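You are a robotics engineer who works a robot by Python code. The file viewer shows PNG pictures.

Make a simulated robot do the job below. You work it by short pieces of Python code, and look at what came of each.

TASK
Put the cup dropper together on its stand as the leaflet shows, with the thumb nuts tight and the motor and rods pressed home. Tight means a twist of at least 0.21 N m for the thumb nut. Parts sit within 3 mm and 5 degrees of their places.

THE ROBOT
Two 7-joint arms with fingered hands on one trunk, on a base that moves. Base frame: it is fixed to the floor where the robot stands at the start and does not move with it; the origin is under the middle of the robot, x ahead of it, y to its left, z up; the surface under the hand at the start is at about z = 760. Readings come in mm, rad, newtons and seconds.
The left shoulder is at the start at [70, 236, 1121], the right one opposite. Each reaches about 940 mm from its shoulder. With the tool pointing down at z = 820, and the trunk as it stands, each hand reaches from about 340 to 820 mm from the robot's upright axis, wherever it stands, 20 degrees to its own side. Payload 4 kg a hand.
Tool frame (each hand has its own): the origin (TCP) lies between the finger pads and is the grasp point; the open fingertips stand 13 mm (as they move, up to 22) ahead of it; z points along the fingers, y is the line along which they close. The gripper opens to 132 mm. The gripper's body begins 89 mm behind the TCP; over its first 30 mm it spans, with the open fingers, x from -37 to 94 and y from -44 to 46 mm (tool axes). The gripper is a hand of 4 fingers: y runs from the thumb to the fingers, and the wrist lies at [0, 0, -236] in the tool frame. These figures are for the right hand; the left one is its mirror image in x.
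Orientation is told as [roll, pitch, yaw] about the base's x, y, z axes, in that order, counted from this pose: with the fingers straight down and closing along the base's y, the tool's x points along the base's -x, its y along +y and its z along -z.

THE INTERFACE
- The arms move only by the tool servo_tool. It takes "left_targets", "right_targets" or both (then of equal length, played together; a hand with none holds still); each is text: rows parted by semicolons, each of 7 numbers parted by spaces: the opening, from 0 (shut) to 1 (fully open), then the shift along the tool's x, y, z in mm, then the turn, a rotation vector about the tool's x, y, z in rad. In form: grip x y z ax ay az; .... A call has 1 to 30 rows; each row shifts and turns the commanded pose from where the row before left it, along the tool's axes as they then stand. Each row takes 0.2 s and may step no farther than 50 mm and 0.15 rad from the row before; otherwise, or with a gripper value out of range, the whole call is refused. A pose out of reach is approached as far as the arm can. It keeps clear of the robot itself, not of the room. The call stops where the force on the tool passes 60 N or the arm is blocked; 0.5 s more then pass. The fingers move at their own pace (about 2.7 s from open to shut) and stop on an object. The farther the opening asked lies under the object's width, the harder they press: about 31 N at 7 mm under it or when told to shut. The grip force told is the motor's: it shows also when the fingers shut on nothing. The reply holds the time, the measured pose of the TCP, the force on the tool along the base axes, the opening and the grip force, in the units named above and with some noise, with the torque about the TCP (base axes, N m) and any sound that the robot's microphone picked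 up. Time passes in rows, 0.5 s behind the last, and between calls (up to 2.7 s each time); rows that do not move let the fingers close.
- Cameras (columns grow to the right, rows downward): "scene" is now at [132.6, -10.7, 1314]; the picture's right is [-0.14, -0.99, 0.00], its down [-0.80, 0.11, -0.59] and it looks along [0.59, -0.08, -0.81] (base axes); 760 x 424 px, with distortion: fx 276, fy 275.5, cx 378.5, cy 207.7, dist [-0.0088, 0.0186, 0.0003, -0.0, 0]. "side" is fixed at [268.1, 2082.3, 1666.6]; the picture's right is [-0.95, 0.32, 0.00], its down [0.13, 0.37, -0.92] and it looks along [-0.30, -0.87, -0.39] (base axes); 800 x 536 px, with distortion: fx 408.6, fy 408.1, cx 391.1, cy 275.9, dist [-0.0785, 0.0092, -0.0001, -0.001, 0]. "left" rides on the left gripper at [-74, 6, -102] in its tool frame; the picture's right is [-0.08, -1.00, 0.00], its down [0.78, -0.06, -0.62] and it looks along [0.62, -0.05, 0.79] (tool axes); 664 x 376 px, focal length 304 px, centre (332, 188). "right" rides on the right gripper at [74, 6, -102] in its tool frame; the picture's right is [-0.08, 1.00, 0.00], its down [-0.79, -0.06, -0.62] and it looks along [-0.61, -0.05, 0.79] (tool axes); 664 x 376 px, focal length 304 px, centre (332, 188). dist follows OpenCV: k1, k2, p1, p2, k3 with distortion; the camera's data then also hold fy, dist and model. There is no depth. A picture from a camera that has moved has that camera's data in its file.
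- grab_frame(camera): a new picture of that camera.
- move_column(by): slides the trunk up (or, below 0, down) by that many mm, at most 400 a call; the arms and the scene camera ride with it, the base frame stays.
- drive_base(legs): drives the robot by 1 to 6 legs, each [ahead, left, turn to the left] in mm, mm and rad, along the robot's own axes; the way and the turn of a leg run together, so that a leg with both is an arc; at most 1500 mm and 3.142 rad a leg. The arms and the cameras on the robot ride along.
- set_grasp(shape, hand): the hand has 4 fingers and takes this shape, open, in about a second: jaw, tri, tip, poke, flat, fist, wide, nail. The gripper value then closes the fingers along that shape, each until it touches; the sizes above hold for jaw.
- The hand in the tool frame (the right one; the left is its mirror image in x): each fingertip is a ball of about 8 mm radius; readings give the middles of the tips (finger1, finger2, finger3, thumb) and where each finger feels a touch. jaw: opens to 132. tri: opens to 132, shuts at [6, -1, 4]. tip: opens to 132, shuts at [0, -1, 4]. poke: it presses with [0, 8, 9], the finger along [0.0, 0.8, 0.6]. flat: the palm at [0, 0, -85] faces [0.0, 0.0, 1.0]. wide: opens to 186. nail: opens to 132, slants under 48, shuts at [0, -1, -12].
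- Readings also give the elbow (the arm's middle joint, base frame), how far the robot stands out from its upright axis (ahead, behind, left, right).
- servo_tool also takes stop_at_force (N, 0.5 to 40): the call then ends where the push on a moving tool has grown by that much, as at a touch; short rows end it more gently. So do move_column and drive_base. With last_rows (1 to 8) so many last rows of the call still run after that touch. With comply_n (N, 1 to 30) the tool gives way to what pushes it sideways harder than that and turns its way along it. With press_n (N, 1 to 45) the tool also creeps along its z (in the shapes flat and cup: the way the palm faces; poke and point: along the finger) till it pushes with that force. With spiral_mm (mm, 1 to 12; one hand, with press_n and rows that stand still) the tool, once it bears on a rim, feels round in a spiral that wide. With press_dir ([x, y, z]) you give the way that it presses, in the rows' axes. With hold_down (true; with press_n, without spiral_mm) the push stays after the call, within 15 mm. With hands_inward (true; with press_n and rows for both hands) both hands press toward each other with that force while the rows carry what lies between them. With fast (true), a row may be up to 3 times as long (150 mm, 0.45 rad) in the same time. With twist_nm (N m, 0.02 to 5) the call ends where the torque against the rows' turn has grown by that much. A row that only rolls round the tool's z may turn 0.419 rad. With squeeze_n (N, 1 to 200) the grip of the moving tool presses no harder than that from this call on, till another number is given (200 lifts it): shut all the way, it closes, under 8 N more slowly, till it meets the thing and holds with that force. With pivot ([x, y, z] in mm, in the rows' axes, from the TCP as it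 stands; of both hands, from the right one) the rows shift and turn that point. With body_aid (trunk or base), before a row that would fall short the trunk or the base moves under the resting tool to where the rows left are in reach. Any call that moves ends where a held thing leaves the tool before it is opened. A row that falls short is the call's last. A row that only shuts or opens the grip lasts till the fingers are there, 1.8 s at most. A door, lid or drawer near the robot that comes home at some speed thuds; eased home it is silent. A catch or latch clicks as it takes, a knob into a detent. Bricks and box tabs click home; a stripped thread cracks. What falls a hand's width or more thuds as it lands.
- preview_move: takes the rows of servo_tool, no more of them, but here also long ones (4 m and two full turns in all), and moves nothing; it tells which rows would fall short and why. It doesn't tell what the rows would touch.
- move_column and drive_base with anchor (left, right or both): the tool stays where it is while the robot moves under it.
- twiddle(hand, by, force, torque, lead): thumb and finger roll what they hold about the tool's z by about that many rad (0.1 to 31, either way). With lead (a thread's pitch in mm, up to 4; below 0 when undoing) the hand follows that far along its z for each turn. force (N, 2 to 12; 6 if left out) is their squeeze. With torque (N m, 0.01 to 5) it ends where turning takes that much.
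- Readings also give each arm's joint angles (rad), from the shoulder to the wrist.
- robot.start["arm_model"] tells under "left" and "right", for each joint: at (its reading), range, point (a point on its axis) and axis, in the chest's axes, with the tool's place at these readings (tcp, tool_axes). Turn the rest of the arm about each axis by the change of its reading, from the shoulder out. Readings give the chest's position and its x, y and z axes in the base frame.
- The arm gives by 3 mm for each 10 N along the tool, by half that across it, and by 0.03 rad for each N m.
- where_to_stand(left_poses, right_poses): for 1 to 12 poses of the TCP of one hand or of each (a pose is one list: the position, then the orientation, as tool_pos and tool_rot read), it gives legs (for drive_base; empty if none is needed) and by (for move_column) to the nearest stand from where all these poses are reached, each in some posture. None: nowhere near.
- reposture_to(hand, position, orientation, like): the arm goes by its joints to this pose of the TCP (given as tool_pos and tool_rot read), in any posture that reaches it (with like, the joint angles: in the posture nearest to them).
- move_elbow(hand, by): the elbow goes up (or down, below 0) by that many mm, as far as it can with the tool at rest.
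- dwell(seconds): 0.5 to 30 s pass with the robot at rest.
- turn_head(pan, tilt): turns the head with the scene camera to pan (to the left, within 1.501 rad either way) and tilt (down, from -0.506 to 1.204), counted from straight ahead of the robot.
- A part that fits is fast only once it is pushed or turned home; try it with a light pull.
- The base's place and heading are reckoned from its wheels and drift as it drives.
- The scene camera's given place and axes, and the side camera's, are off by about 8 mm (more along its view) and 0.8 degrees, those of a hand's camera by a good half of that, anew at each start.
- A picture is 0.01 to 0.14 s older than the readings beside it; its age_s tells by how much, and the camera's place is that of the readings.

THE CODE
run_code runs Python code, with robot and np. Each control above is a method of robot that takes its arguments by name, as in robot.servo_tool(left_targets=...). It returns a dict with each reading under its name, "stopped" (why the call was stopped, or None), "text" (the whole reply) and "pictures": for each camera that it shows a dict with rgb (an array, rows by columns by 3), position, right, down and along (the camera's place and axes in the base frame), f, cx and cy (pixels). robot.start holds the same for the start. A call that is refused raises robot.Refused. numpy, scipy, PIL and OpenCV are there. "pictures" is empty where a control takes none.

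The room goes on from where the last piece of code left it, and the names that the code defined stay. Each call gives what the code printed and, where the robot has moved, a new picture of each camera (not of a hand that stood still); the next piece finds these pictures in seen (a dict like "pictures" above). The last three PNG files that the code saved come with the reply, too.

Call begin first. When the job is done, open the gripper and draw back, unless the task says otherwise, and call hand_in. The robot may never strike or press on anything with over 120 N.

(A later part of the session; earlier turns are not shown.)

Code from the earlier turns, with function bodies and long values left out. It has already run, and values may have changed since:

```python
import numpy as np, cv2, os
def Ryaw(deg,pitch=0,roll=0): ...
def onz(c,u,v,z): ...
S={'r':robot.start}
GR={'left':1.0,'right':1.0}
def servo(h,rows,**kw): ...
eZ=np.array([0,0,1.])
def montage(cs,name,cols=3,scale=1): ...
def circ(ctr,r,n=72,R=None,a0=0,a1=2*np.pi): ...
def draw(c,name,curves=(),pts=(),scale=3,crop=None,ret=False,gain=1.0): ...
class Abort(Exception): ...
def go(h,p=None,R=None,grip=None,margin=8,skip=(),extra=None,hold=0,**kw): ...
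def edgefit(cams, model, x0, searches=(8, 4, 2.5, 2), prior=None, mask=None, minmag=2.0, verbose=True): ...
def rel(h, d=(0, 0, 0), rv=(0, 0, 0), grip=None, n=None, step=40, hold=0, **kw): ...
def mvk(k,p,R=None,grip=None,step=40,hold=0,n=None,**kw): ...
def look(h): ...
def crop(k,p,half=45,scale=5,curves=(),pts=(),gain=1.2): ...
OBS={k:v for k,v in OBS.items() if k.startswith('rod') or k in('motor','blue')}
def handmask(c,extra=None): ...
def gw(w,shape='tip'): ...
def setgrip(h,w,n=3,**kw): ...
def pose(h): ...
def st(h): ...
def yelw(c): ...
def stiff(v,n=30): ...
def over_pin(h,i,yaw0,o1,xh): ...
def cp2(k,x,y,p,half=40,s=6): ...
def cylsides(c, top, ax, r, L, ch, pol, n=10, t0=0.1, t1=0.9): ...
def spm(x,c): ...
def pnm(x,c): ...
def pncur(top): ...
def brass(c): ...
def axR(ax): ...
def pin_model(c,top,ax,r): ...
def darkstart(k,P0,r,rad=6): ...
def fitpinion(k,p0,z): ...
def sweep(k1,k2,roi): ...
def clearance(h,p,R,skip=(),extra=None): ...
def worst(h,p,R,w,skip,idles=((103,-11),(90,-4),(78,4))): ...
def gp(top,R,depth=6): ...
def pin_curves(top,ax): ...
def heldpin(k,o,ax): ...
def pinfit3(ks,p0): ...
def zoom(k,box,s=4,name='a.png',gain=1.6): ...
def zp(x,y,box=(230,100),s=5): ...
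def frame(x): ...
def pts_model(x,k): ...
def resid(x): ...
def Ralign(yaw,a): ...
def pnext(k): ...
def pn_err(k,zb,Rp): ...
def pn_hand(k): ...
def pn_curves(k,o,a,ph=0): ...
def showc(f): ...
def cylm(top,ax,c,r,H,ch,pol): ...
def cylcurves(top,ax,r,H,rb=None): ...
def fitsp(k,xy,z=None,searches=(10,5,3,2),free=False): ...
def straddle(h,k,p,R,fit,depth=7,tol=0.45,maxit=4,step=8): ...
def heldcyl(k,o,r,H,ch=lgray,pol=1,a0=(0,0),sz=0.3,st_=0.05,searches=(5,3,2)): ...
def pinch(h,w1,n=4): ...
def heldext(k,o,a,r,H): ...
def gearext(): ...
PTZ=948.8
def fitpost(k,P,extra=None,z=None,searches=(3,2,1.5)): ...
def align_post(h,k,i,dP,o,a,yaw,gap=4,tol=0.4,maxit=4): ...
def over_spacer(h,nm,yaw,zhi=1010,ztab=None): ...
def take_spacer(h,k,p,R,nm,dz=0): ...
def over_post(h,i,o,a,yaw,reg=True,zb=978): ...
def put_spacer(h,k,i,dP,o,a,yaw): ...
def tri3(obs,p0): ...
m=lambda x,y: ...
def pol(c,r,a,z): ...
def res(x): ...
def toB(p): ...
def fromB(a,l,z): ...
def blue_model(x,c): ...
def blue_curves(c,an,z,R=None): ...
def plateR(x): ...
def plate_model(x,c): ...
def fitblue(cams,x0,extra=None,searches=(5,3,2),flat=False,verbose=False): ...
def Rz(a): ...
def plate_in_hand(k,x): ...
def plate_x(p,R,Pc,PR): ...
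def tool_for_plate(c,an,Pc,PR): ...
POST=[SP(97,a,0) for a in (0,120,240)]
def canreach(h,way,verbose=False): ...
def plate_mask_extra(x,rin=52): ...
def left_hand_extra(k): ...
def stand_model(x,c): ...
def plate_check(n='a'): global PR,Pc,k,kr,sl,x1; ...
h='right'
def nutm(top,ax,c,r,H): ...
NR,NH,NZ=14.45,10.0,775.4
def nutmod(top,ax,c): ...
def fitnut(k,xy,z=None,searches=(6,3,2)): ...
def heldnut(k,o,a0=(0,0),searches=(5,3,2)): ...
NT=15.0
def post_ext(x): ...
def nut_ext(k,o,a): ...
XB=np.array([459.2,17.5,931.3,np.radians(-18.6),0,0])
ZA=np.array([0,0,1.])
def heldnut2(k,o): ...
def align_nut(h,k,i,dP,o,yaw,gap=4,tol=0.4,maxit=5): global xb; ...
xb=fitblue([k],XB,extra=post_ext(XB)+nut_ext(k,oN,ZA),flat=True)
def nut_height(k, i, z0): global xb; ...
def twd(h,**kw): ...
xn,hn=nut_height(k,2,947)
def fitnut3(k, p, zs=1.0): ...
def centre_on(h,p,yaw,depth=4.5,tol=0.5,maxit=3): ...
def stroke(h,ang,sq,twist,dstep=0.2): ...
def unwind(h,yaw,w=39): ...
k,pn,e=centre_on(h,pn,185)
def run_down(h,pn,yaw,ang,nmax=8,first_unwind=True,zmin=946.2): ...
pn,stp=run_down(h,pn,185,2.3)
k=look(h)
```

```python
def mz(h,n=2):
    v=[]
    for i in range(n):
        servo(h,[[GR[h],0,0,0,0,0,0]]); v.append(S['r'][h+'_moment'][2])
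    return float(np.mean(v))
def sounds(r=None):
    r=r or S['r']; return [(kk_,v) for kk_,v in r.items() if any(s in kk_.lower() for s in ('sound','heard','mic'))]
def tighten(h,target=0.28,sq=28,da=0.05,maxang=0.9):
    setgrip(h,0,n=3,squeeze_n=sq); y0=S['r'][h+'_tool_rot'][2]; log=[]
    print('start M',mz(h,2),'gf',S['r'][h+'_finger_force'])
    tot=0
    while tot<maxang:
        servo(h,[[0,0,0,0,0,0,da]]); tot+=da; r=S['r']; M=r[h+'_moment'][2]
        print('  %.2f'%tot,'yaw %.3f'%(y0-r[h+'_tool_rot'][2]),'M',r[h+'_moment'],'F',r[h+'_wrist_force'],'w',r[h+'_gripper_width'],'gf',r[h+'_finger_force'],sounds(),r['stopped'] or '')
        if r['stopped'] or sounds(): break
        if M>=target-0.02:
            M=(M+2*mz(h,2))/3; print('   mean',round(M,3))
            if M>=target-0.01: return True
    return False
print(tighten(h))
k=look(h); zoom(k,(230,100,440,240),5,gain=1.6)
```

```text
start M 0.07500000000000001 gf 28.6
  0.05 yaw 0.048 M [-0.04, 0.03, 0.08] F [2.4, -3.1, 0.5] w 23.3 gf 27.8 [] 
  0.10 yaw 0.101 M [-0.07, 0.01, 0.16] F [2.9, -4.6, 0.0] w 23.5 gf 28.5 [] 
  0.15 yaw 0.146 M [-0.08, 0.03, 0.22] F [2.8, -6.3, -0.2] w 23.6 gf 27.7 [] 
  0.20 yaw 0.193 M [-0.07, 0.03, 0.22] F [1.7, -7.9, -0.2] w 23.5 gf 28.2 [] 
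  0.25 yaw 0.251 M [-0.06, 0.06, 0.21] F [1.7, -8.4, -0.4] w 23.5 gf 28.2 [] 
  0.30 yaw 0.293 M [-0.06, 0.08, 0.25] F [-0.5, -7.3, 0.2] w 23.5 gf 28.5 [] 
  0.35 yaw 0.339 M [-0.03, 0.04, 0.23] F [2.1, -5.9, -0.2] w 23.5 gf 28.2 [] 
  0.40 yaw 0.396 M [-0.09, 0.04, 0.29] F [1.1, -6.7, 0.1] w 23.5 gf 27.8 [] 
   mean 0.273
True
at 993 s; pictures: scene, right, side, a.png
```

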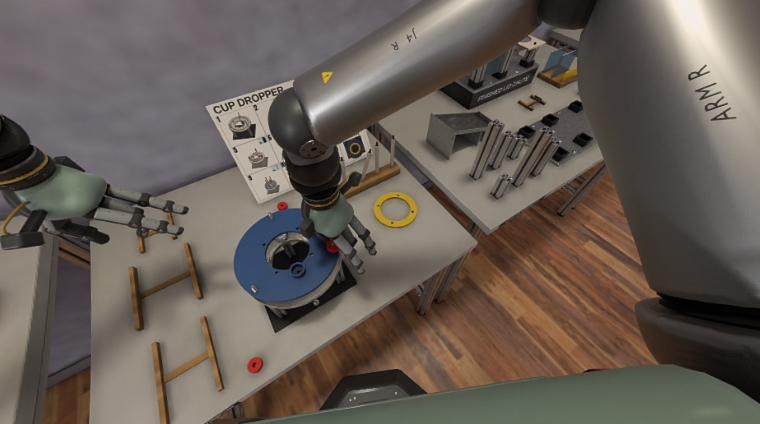

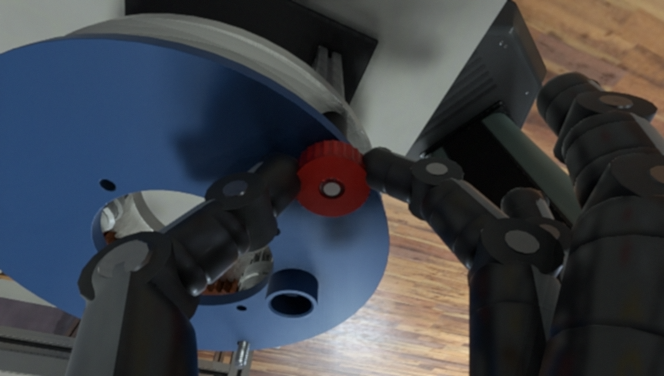

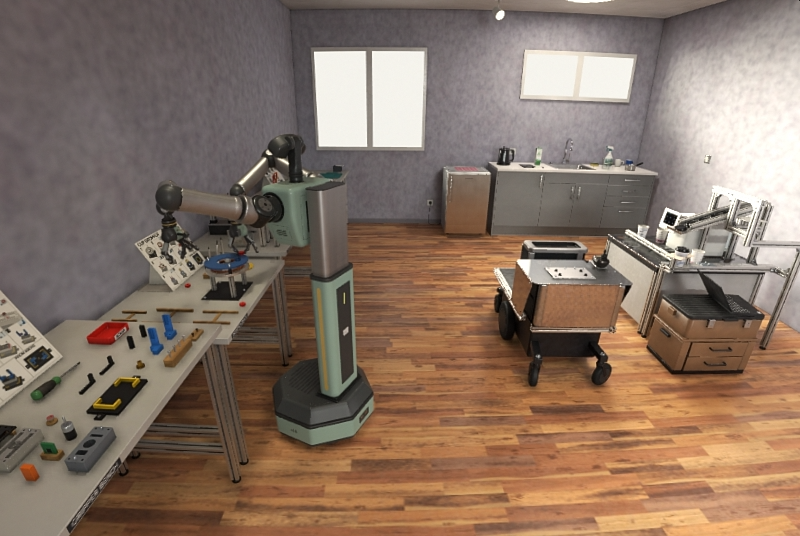

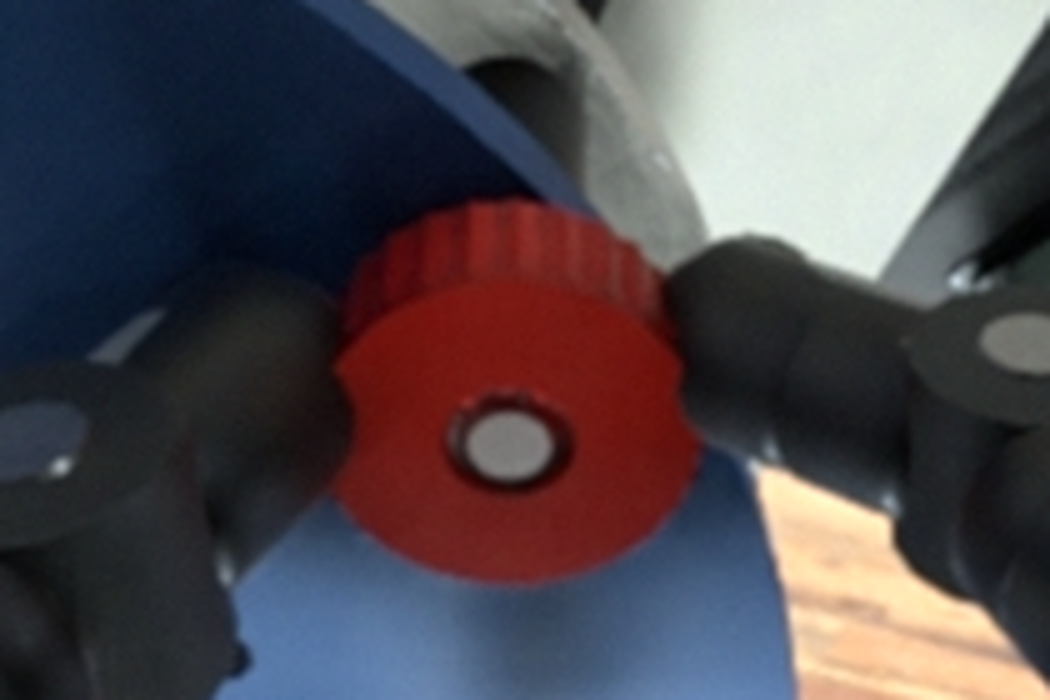

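```python
setgrip(h,41,n=4,squeeze_n=8); st(h)
rel(h,d=(0,0,45),n=5,stop_at_force=5); st(h)
OBS['nut2']=(POST[2][:2].copy(),15,949)
NUTEX=[[*POST[2][:2],941,20]]
p,R=pose(h); go(h,np.array([p[0],p[1],1020.]),R,grip=gw(42))
n1=OBS['n1'][0]; n3=OBS['n3'][0]
for y in (0,30,60,90): print('R n1',y,canreach('right',[((n1[0],n1[1],1010),Ryaw(y)),((n1[0],n1[1],775),Ryaw(y))]))
for y in (60,90,120,150): print('L n3',y,canreach('left',[((n3[0]-30,n3[1]+30,1010),Ryaw(y)),((n3[0],n3[1],775),Ryaw(y))]))
for y in (60,90,120,150): print('L n1',y,canreach('left',[((n1[0]+60,n1[1],1000),Ryaw(y)),((n1[0],n1[1],775),Ryaw(y))]))
```

```text
right t 996.0 pos [386.1 -50.7 946.2] rot [ 0.4  0.5 99. ] F [-0.1, -0.1, 0.6] M [0.0, 0.01, -0.02] w 42.8 gf 0.0
right t 998.3 pos [384.9 -45.9 992.8] rot [ 0.1  0.2 98.1] F [-0.4, -0.3, -0.5] M [0.03, -0.01, 0.04] w 42.8 gf 0.2
R n1 0 right hand would fall short: row 6, 7, 8, 9, 10 (row 6: the arm would meet the robot's body; short by 19.0 mm and 0.122 rad; no clear posture reaches the last p
R n1 30 right hand would fall short: row 4, 5, 6, 7, 8 (row 4: the arm would meet the robot's body; short by 8.0 mm and 0.035 rad; no clear posture reaches the last pos
R n1 60 right hand would fall short: row 4, 5, 6, 7 (row 4: the arm would meet the robot's body; short by 66.0 mm and 0.175 rad; no clear posture reaches the last pose 
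R n1 90 right hand would fall short: row 4, 5, 6, 7 (row 4: the arm would meet the robot's body; short by 55.0 mm and 0.035 rad; no clear posture reaches the last pose 
L n3 60 OK
L n3 90 OK
L n3 120 OK
L n3 150 OK
L n1 60 left hand would fall short: row 5, 6, 7, 8, 9 (row 5: joint 4 at its end (1 is at the shoulder); short by 17.0 mm and 0.122 rad; another posture of the arm reac
L n1 90 left hand would fall short: row 4, 5, 6, 7 (row 4: joint 4, 5 at its end (1 is at the shoulder); short by 48.0 mm and 0.209 rad; another posture of the arm reac
L n1 120 left hand would fall short: row 3, 4, 5, 6 (row 3: joint 4, 5 at its end (1 is at the shoulder); short by 50.0 mm and 0.087 rad; another posture of the arm reac
L n1 150 left hand would fall short: row 3, 4, 5, 6 (row 3: joint 4, 5 at its end (1 is at the shoulder); short by 50.0 mm and 0.052 rad; another posture of the arm reac
at 999 s; pictures: scene, right, side
```

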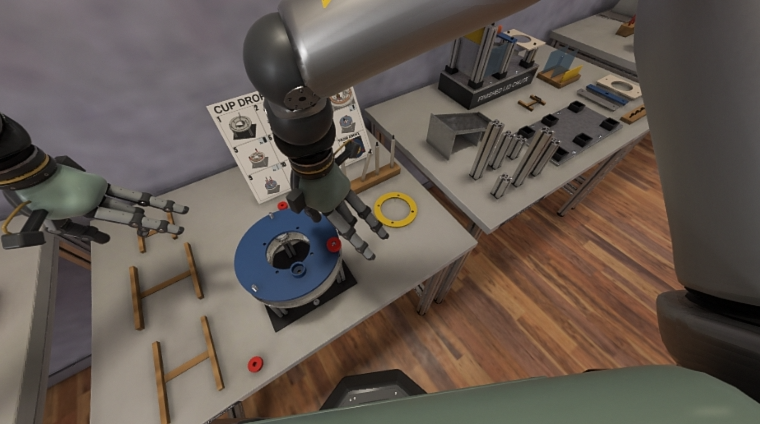

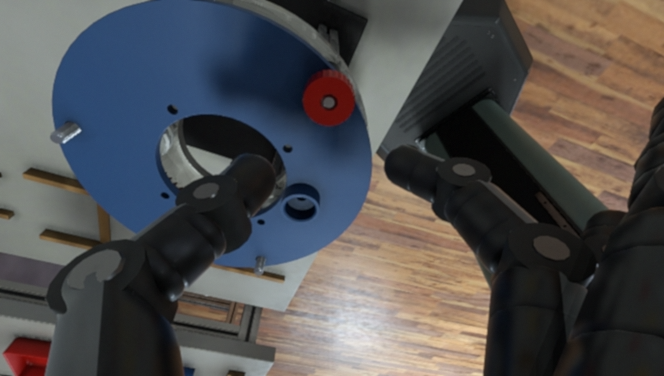

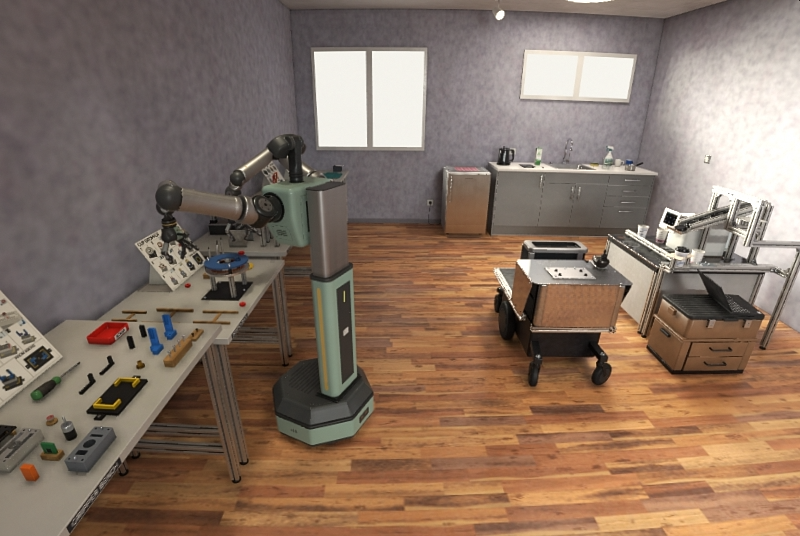

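```python
go('right',np.array([340,-280,1060.]),Ryaw(20))
def pick_nut(h,nm,yaw,via=None):
    xy=OBS[nm][0]; R=Ryaw(yaw)
    go(h,np.array([xy[0],xy[1],1010.]) if via is None else via,R,grip=gw(44))
    go(h,np.array([xy[0],xy[1],815.]),R,hold=1); st(h)
    k=look(h); p=fitnut(k,xy,searches=(16,8,4,2)); print(p)
    mvk(k,p+[0,0,16],R,step=8,hold=1,stop_at_force=4)
    k=look(h); p=fitnut(k,p)
    k,p=straddle(h,k,p,R,fitnut,depth=4.7,step=5)
    o0=k['R'].T@(p-k['p'])
    im0=crop(k,p,half=55,scale=5,curves=cylcurves(p,eZ,NR,NH,4.3),gain=1.6)
    pinch(h,34,n=5)
    rel(h,d=(0,0,25),n=4,hold=1,squeeze_n=7); st(h)
    k=look(h); o=heldnut2(k,o0); print(o0,o)
    t=k['p']+k['R']@o
    montage([im0,crop(k,t,half=55,scale=5,curves=cylcurves(t,-k['R']@ZA,NR,NH,4.3),gain=1.6)],'a.png',cols=2)
    OBS.pop(nm,None)
    return k,o
h='left'
k,oN=pick_nut(h,'n3',110,via=np.array([665,-80,1010.]))
```

```text
left t 1006.2 pos [ 683.6 -102.2  815.5] rot [ -0.2  -0.3 109.9] F [0.3, -0.9, -0.2] M [-0.01, -0.02, -0.02] w 44.2 gf 0.1
[687.7  -99.57 775.4 ]
  err tool [-0.9   0.89 15.7 ] p [ 687.68 -100.24  775.4 ]
  err tool [ 0.77 -0.3   1.01] p [687.66 -99.56 775.4 ]
  err tool [0.16 0.11 0.33] p [ 688.03 -100.11  775.4 ]
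left t 1015.2 pos [ 686.8 -100.   774.9] rot [  0.    0.2 110. ] F [0.8, 0.1, -0.1] M [-0.03, 0.03, -0.01] w 25.1 gf 4.7
touch [None, [-1.1, 13.9, 5.3], None, [1.2, -13.9, 2.7]]
left t 1016.3 pos [ 686.5 -100.1  799.1] rot [  0.    0.2 110. ] F [-0.8, 0.4, -0.4] M [0.0, -0.05, -0.01] w 24.8 gf 7.3
[ 0.16 -0.39  0.13] [ 0.44 -0.18  0.13]
at 1017 s; pictures: scene, right, left, side, a.png
```

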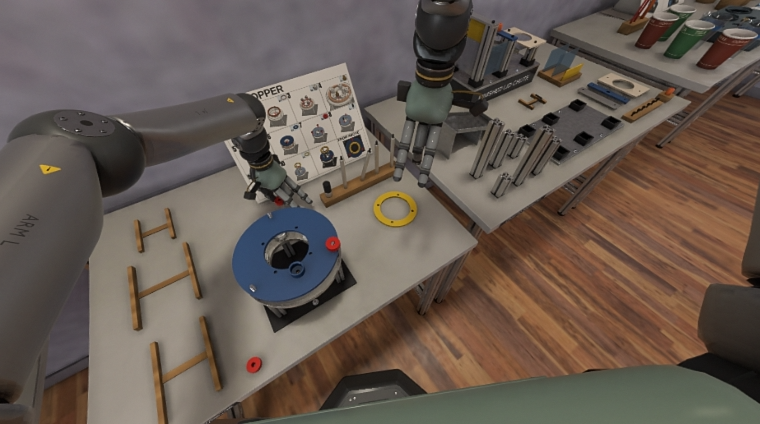

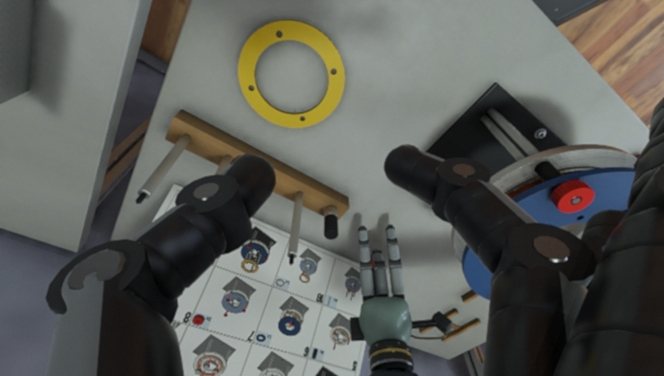

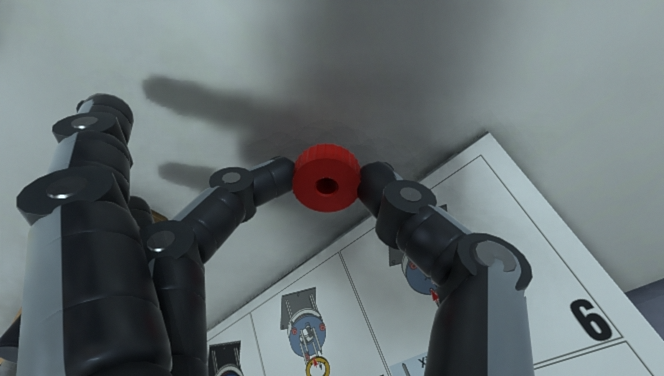

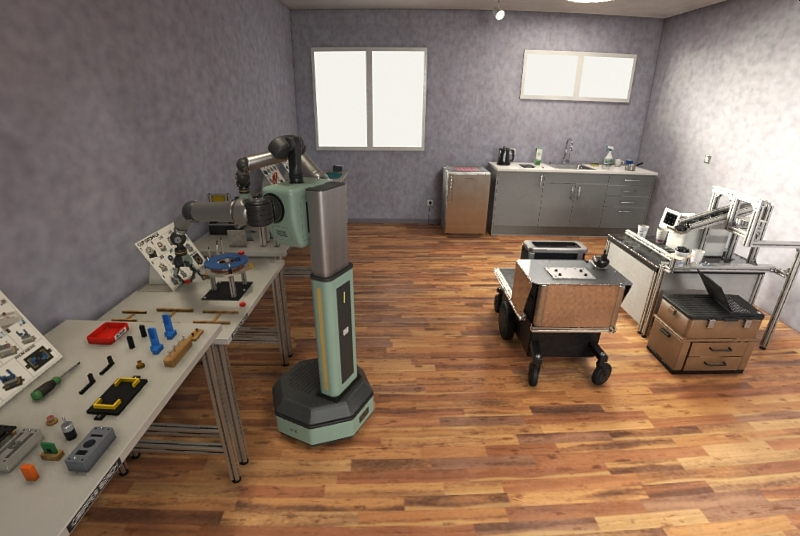

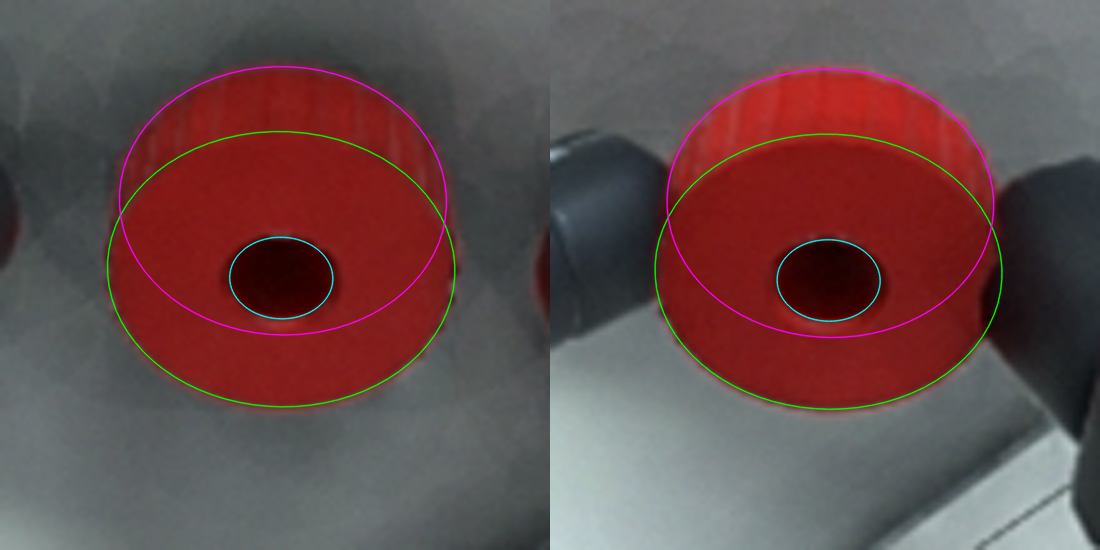

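```python
def over_post_nut(h,i,o,yaw,mid=None):
    global xb
    P=POST[i]; Rp=Ryaw(yaw)
    go(h,np.array([P[0],P[1],1015.]),Rp if mid is None else Ryaw(mid)); go(h,np.array([P[0],P[1],PTZ+30])-Rp@(o+ZA*NT),Rp,hold=1); st(h)
    k=look(h); o=heldnut2(k,o)
    xb=fitblue([k],XB,extra=post_ext(XB)+nut_ext(k,o,ZA)+NUTEX,flat=True,searches=(8,5,3,2),verbose=True); print(xb[:3],np.degrees(xb[3]))
    Pb=pol(xb[:2],97,xb[3]+np.radians(120*i),xb[2]+17.5)
    draw(k,'a.png',curves=cylcurves(k['p']+k['R']@o,-k['R']@ZA,NR,NH,4.3)+blue_curves(xb[:2],xb[3],xb[2])+[(circ(Pb,3),1)],scale=6,crop=(250,50,420,220),gain=1.5)
    draw(k,'b.png',curves=blue_curves(xb[:2],xb[3],xb[2]),scale=2,gain=1.5)
    return k,o,Pb
p,R=pose(h); go(h,np.array([p[0],p[1],1015.]),R)
k,oN,Pb=over_post_nut(h,0,oN,190)
```

```text
left t 1022.9 pos [551.3 -13.4 993.8] rot [   0.1    0.1 -170.2] F [0.0, 0.5, -0.2] M [-0.02, -0.04, 0.0] w 24.8 gf 6.9
  n/med [(77, 0.32)]
[460.43  19.01 930.26] -18.883324135692195
at 1023 s; pictures: scene, left, side, a.png, b.png
```

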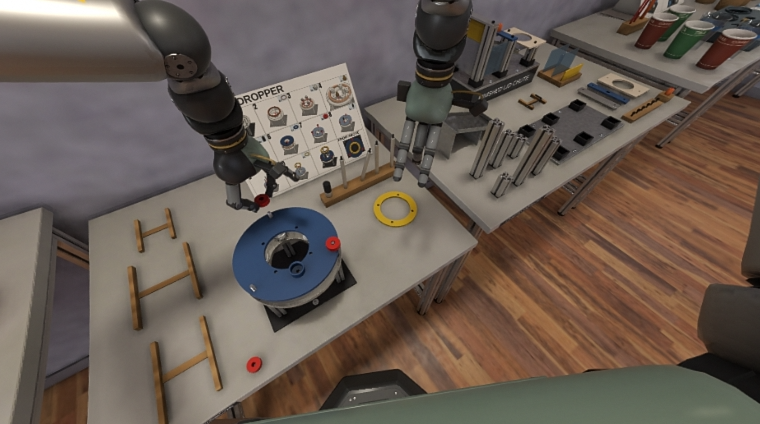

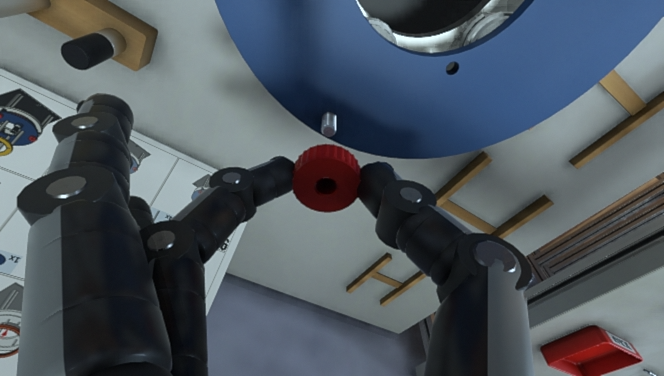

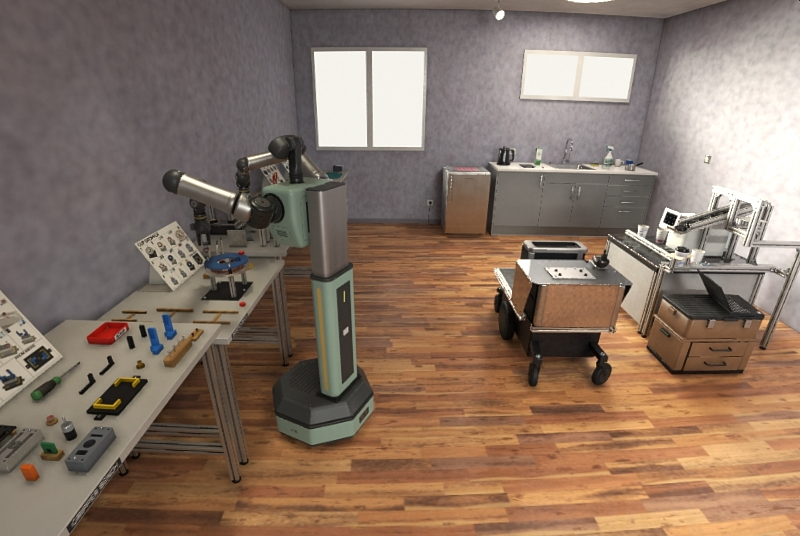

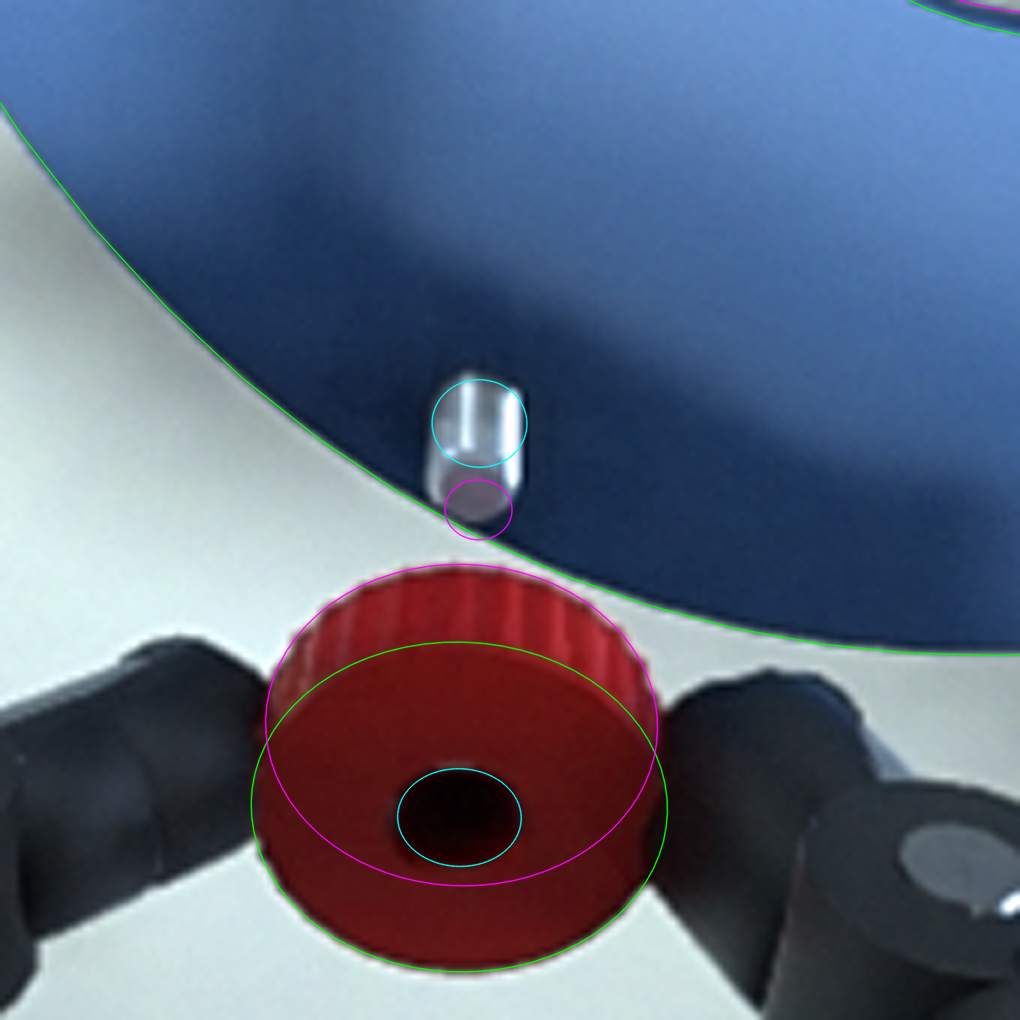

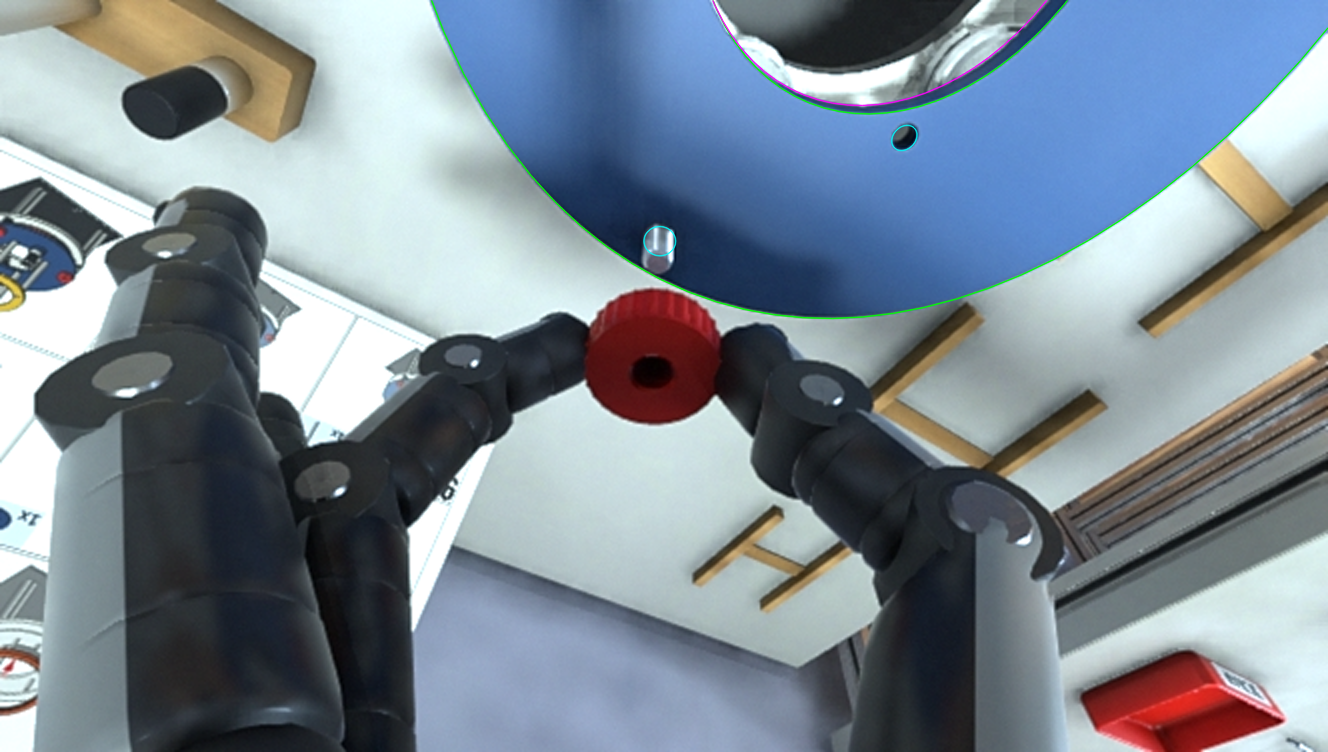

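```python
Pt=onz(k,250+477.5/6-0.5,50+492.5/6-0.5,Pb[2]); dP=0.85*(Pt-Pb)[:2]; print(dP)
k,oN=align_nut(h,k,0,dP,oN,190)
def lower_nut(h,o):
    global xb
    rel(h,d=(0,0,-19),n=13,stop_at_force=2.5); st(h)
    k=look(h); xb=fitblue([k],XB,extra=post_ext(XB)+nut_ext(k,o,ZA)+NUTEX,flat=True)
    t=k['p']+k['R']@o; print('nut top over plate',t[2]-xb[2],t, heldnut2(k,o))
    draw(k,'a.png',curves=cylcurves(t,-k['R']@ZA,NR,NH,4.3),scale=6,crop=(250,80,420,230),gain=1.8)
    return k,t
k,pn=lower_nut(h,oN)
```

```text
[-1.43 -0.44]
  err [ -1.06   0.61 -26.82] plate [460.4  19.  930.3] -18.88 o [ 0.53 -0.13  0.13]
  err [0.92 1.05 0.97] plate [461.   18.9 931.4] -18.84 o [ 0.33 -0.23  0.13]
  err [-0.35  0.51 -0.18] plate [460.3  18.7 930.6] -18.91 o [ 0.3  -0.14  0.13]
  err [-0.21 -0.44 -0.32] plate [460.5  19.7 930.9] -18.76 o [ 0.31 -0.13  0.13]
  err [0.78 0.23 0.56] plate [460.6  18.8 930.7] -18.88 o [ 0.18 -0.23  0.13]
  err [-0.52  0.   -0.61] plate [459.5  19.4 930.3] -18.78 o [ 0.33 -0.12  0.13]
STOPPED: stopped in row 13 (left hand): the force on the tool changed by as much as was asked; the commanded pose now l
left t 1033.3 pos [550.6 -13.3 951.4] rot [   0.4   -0.1 -169.8] F [-1.5, -0.1, 0.8] M [0.0, 0.03, 0.01] w 25.1 gf 6.4
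nut top over plate 20.42207501451344 [550.98 -13.83 951.39] [-0.04 -0.17  0.13]
at 1034 s; pictures: scene, left, side, a.png
```

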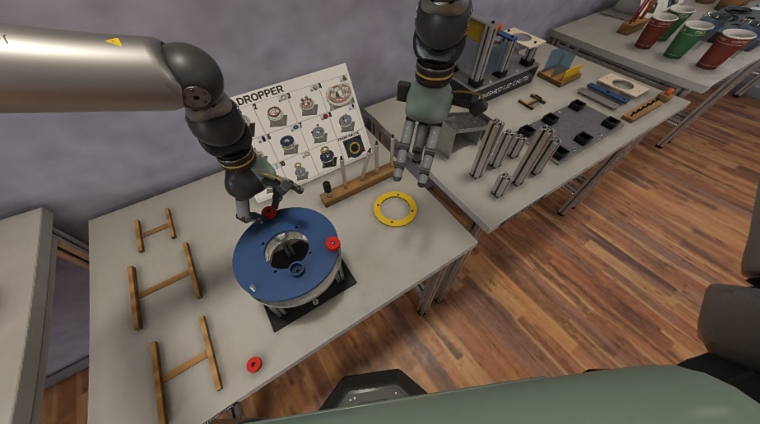

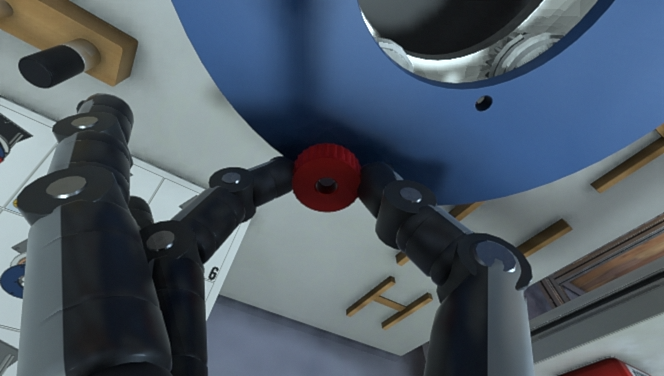

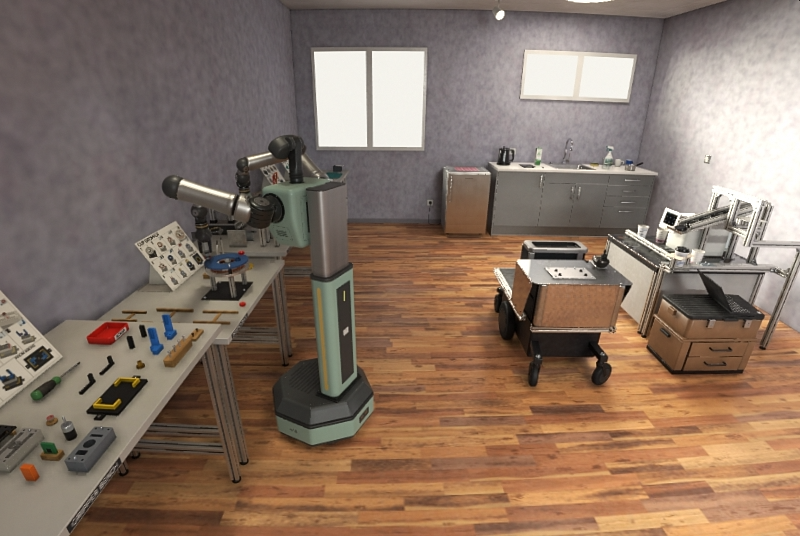

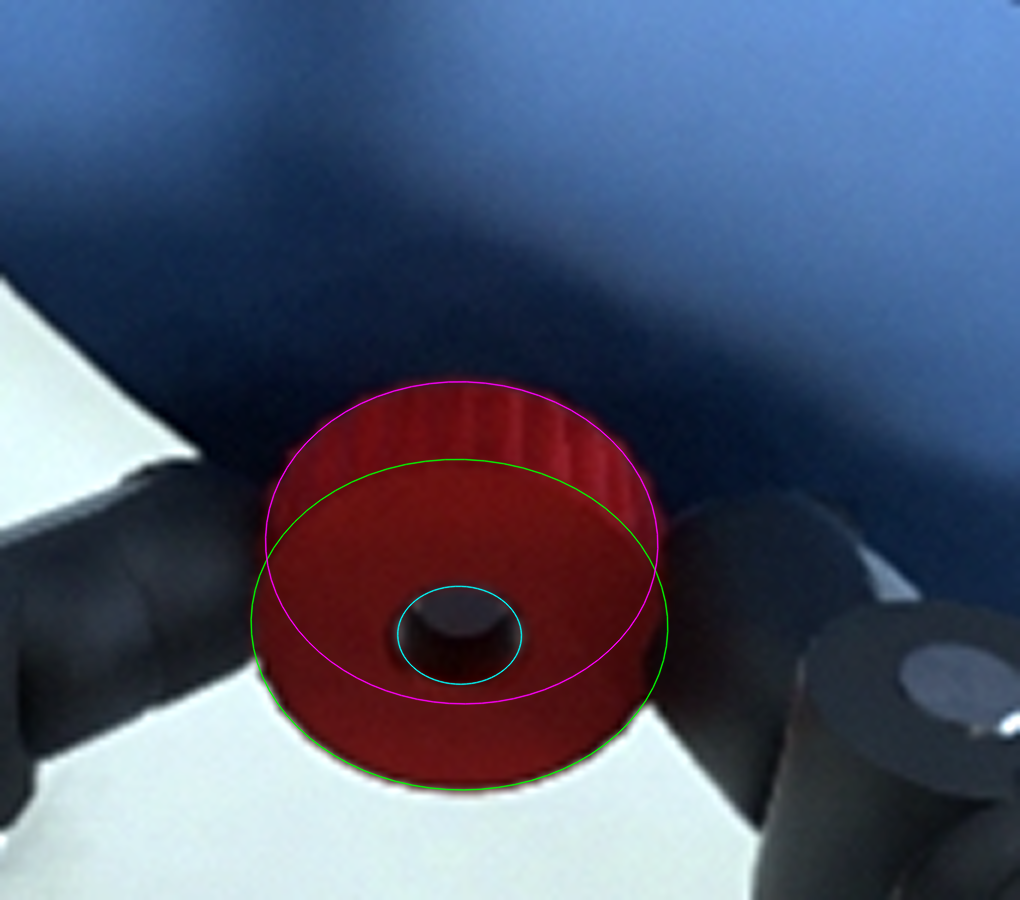

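```python
p,R=pose(h); print(canreach(h,[(p,Ryaw(120)),(p,Ryaw(50))]))
d,stp=stroke(h,2.3,10,0.12); pn[2]-=1.25*d/2/np.pi
if not stp: pn,stp=run_down(h,pn,190,2.3,nmax=12)
st(h)
k=look(h); zoom(k,(230,100,440,240),5,gain=1.6)
```

```text
OK
  turned 2.30 w 23.8 23.1 F0 [-1.7, 0.2, 1.3] F [0.5, -1.2, 1.2] M [0.0, 0.01, 0.02] gf 10.1  []
  turned 2.31 w 23.1 23.3 F0 [0.0, 0.2, -0.3] F [3.2, -0.9, 0.1] M [-0.01, 0.0, 0.04] gf 12.4  []
  turned 2.30 w 24.8 24.8 F0 [1.5, 0.6, -0.8] F [-2.0, -1.4, 0.4] M [0.03, 0.0, 0.02] gf 11.9  []
  turned 2.30 w 24.6 24.5 F0 [-0.4, 1.0, -0.7] F [-0.9, -0.6, 0.2] M [-0.01, 0.02, 0.02] gf 12.4  []
  turned 2.30 w 24.4 24.2 F0 [-0.8, 0.0, 0.9] F [0.2, -1.3, 0.0] M [-0.01, 0.0, 0.05] gf 12.0  []
  turned 2.30 w 25.0 24.6 F0 [-1.4, 0.6, -0.7] F [0.9, 1.6, -0.5] M [0.02, 0.03, 0.04] gf 5.3  []
  turned 2.31 w 23.1 23.4 F0 [-0.3, 1.3, -0.1] F [-1.4, -0.6, -0.2] M [0.0, 0.04, 0.03] gf 11.5  []
  turned 2.30 w 23.1 22.8 F0 [0.2, -2.6, 0.5] F [1.2, 0.7, 0.3] M [0.0, 0.0, 0.02] gf 12.1  []
  turned 2.30 w 23.3 22.6 F0 [-1.0, -0.2, -0.2] F [-1.2, 0.0, -0.8] M [0.03, 0.04, 0.04] gf 12.3  []
  turned 2.30 w 16.9 16.3 F0 [1.6, -0.5, 0.5] F [-0.5, 1.0, 0.7] M [0.02, 0.03, 0.04] gf 12.1  []
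STOPPED: stopped in row 10 (left hand): the torque grew by the amount asked; the commanded pose is now the measured one
  turned 1.77 w 22.4 22.4 F0 [-0.3, -0.4, 1.8] F [-0.3, 0.1, -0.3] M [0.02, -0.03, 0.06] gf 12.3 stopped in row 10 (left hand): the torque grew by the amount asked; th []
total 22.488853071795866 z 946.4617400612875
left t 1144.8 pos [550.  -14.4 946.2] rot [ 0.2  0.  88.9] F [-0.3, 0.1, -0.3] M [0.02, -0.03, 0.06] w 22.4 gf 12.3
at 1145 s; pictures: scene, left, side, a.png
```

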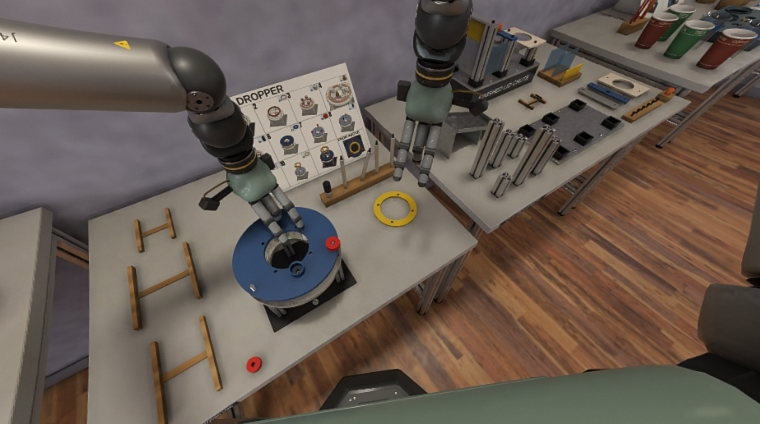

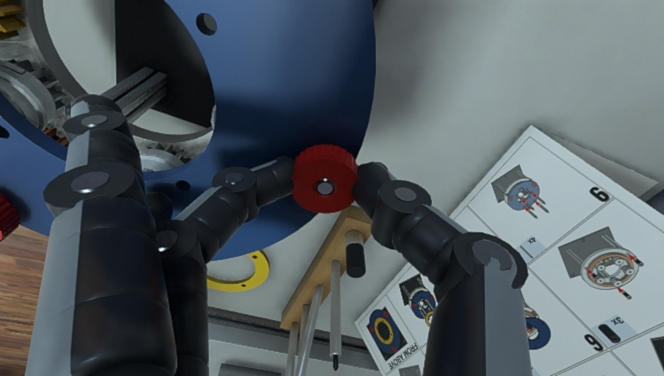

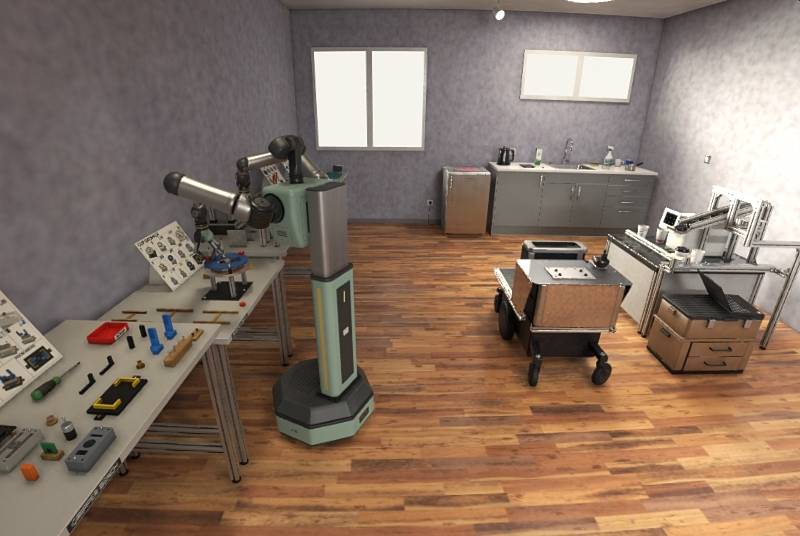

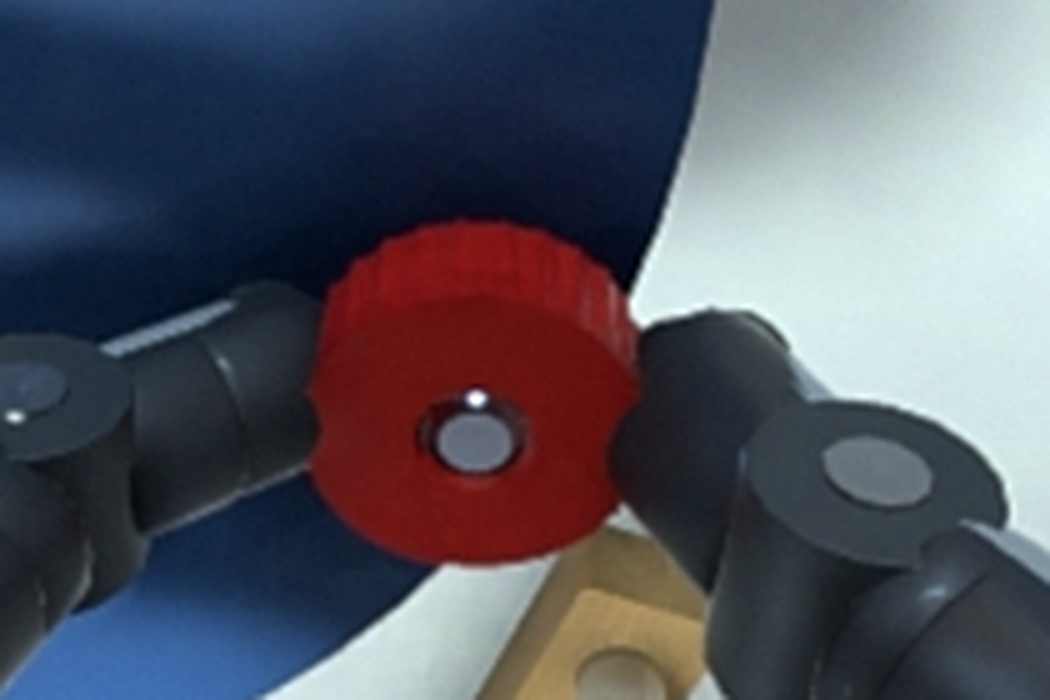

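```python
unwind(h,205); pn[2]=947.0
k,pn,e=centre_on(h,pn,205,tol=0.35,maxit=5); print(pn,e)
setgrip(h,0,n=4,squeeze_n=10)
print(tighten(h,target=0.29,sq=26))
k=look(h); zoom(k,(230,100,440,240),5,gain=1.6)
```

```text
[550.29 -13.84 947.  ] [ 0.31 -0.65  0.06]
start M 0.05 gf 26.7
  0.05 yaw 0.048 M [-0.08, -0.04, 0.12] F [0.6, -2.1, -0.8] w 21.3 gf 26.1 [] 
  0.10 yaw 0.100 M [-0.05, 0.0, 0.1] F [-1.4, 0.1, 0.1] w 20.7 gf 26.6 [] 
  0.15 yaw 0.144 M [-0.07, -0.05, 0.11] F [-2.3, 0.3, -1.1] w 20.7 gf 25.8 [] 
  0.20 yaw 0.195 M [-0.08, -0.04, 0.16] F [-1.5, -0.7, -1.3] w 20.7 gf 25.8 [] 
  0.25 yaw 0.245 M [-0.03, -0.03, 0.16] F [-1.5, 1.4, -1.7] w 20.7 gf 26.3 [] 
  0.30 yaw 0.293 M [-0.08, 0.01, 0.13] F [-1.2, 0.1, -1.8] w 20.7 gf 25.9 [] 
  0.35 yaw 0.343 M [-0.06, 0.0, 0.12] F [0.0, 1.7, -0.4] w 20.7 gf 25.9 [] 
  0.40 yaw 0.396 M [-0.08, 0.02, 0.12] F [-0.8, -1.0, -0.8] w 20.7 gf 25.8 [] 
  0.45 yaw -5.840 M [-0.07, -0.03, 0.19] F [-0.5, 1.0, -2.8] w 20.9 gf 25.5 [] 
  0.50 yaw -5.789 M [-0.09, -0.05, 0.22] F [1.7, -0.9, -2.7] w 20.9 gf 26.1 [] 
  0.55 yaw -5.741 M [-0.08, -0.01, 0.18] F [0.1, 0.3, -1.3] w 20.8 gf 25.6 [] 
  0.60 yaw -5.690 M [-0.07, -0.03, 0.21] F [1.6, 1.0, -2.5] w 20.8 gf 25.6 [] 
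  0.65 yaw -5.636 M [-0.07, -0.03, 0.23] F [0.3, 0.8, -1.5] w 20.9 gf 26.1 [] 
  0.70 yaw -5.591 M [-0.08, -0.03, 0.19] F [0.2, 1.9, -0.4] w 20.9 gf 25.9 [] 
  0.75 yaw -5.540 M [-0.09, -0.01, 0.23] F [1.0, 1.3, -4.2] w 20.8 gf 25.8 [] 
  0.80 yaw -5.492 M [-0.08, 0.0, 0.25] F [0.7, 2.2, -4.3] w 20.8 gf 26.1 [] 
  0.85 yaw -5.438 M [-0.06, 0.01, 0.26] F [0.2, 2.7, -4.1] w 20.8 gf 25.8 [] 
  0.90 yaw -5.391 M [-0.05, 0.02, 0.3] F [0.2, 2.5, -1.5] w 20.8 gf 26.6 [] 
   mean 0.28
True
at 1170 s; pictures: scene, left, side, a.png
```

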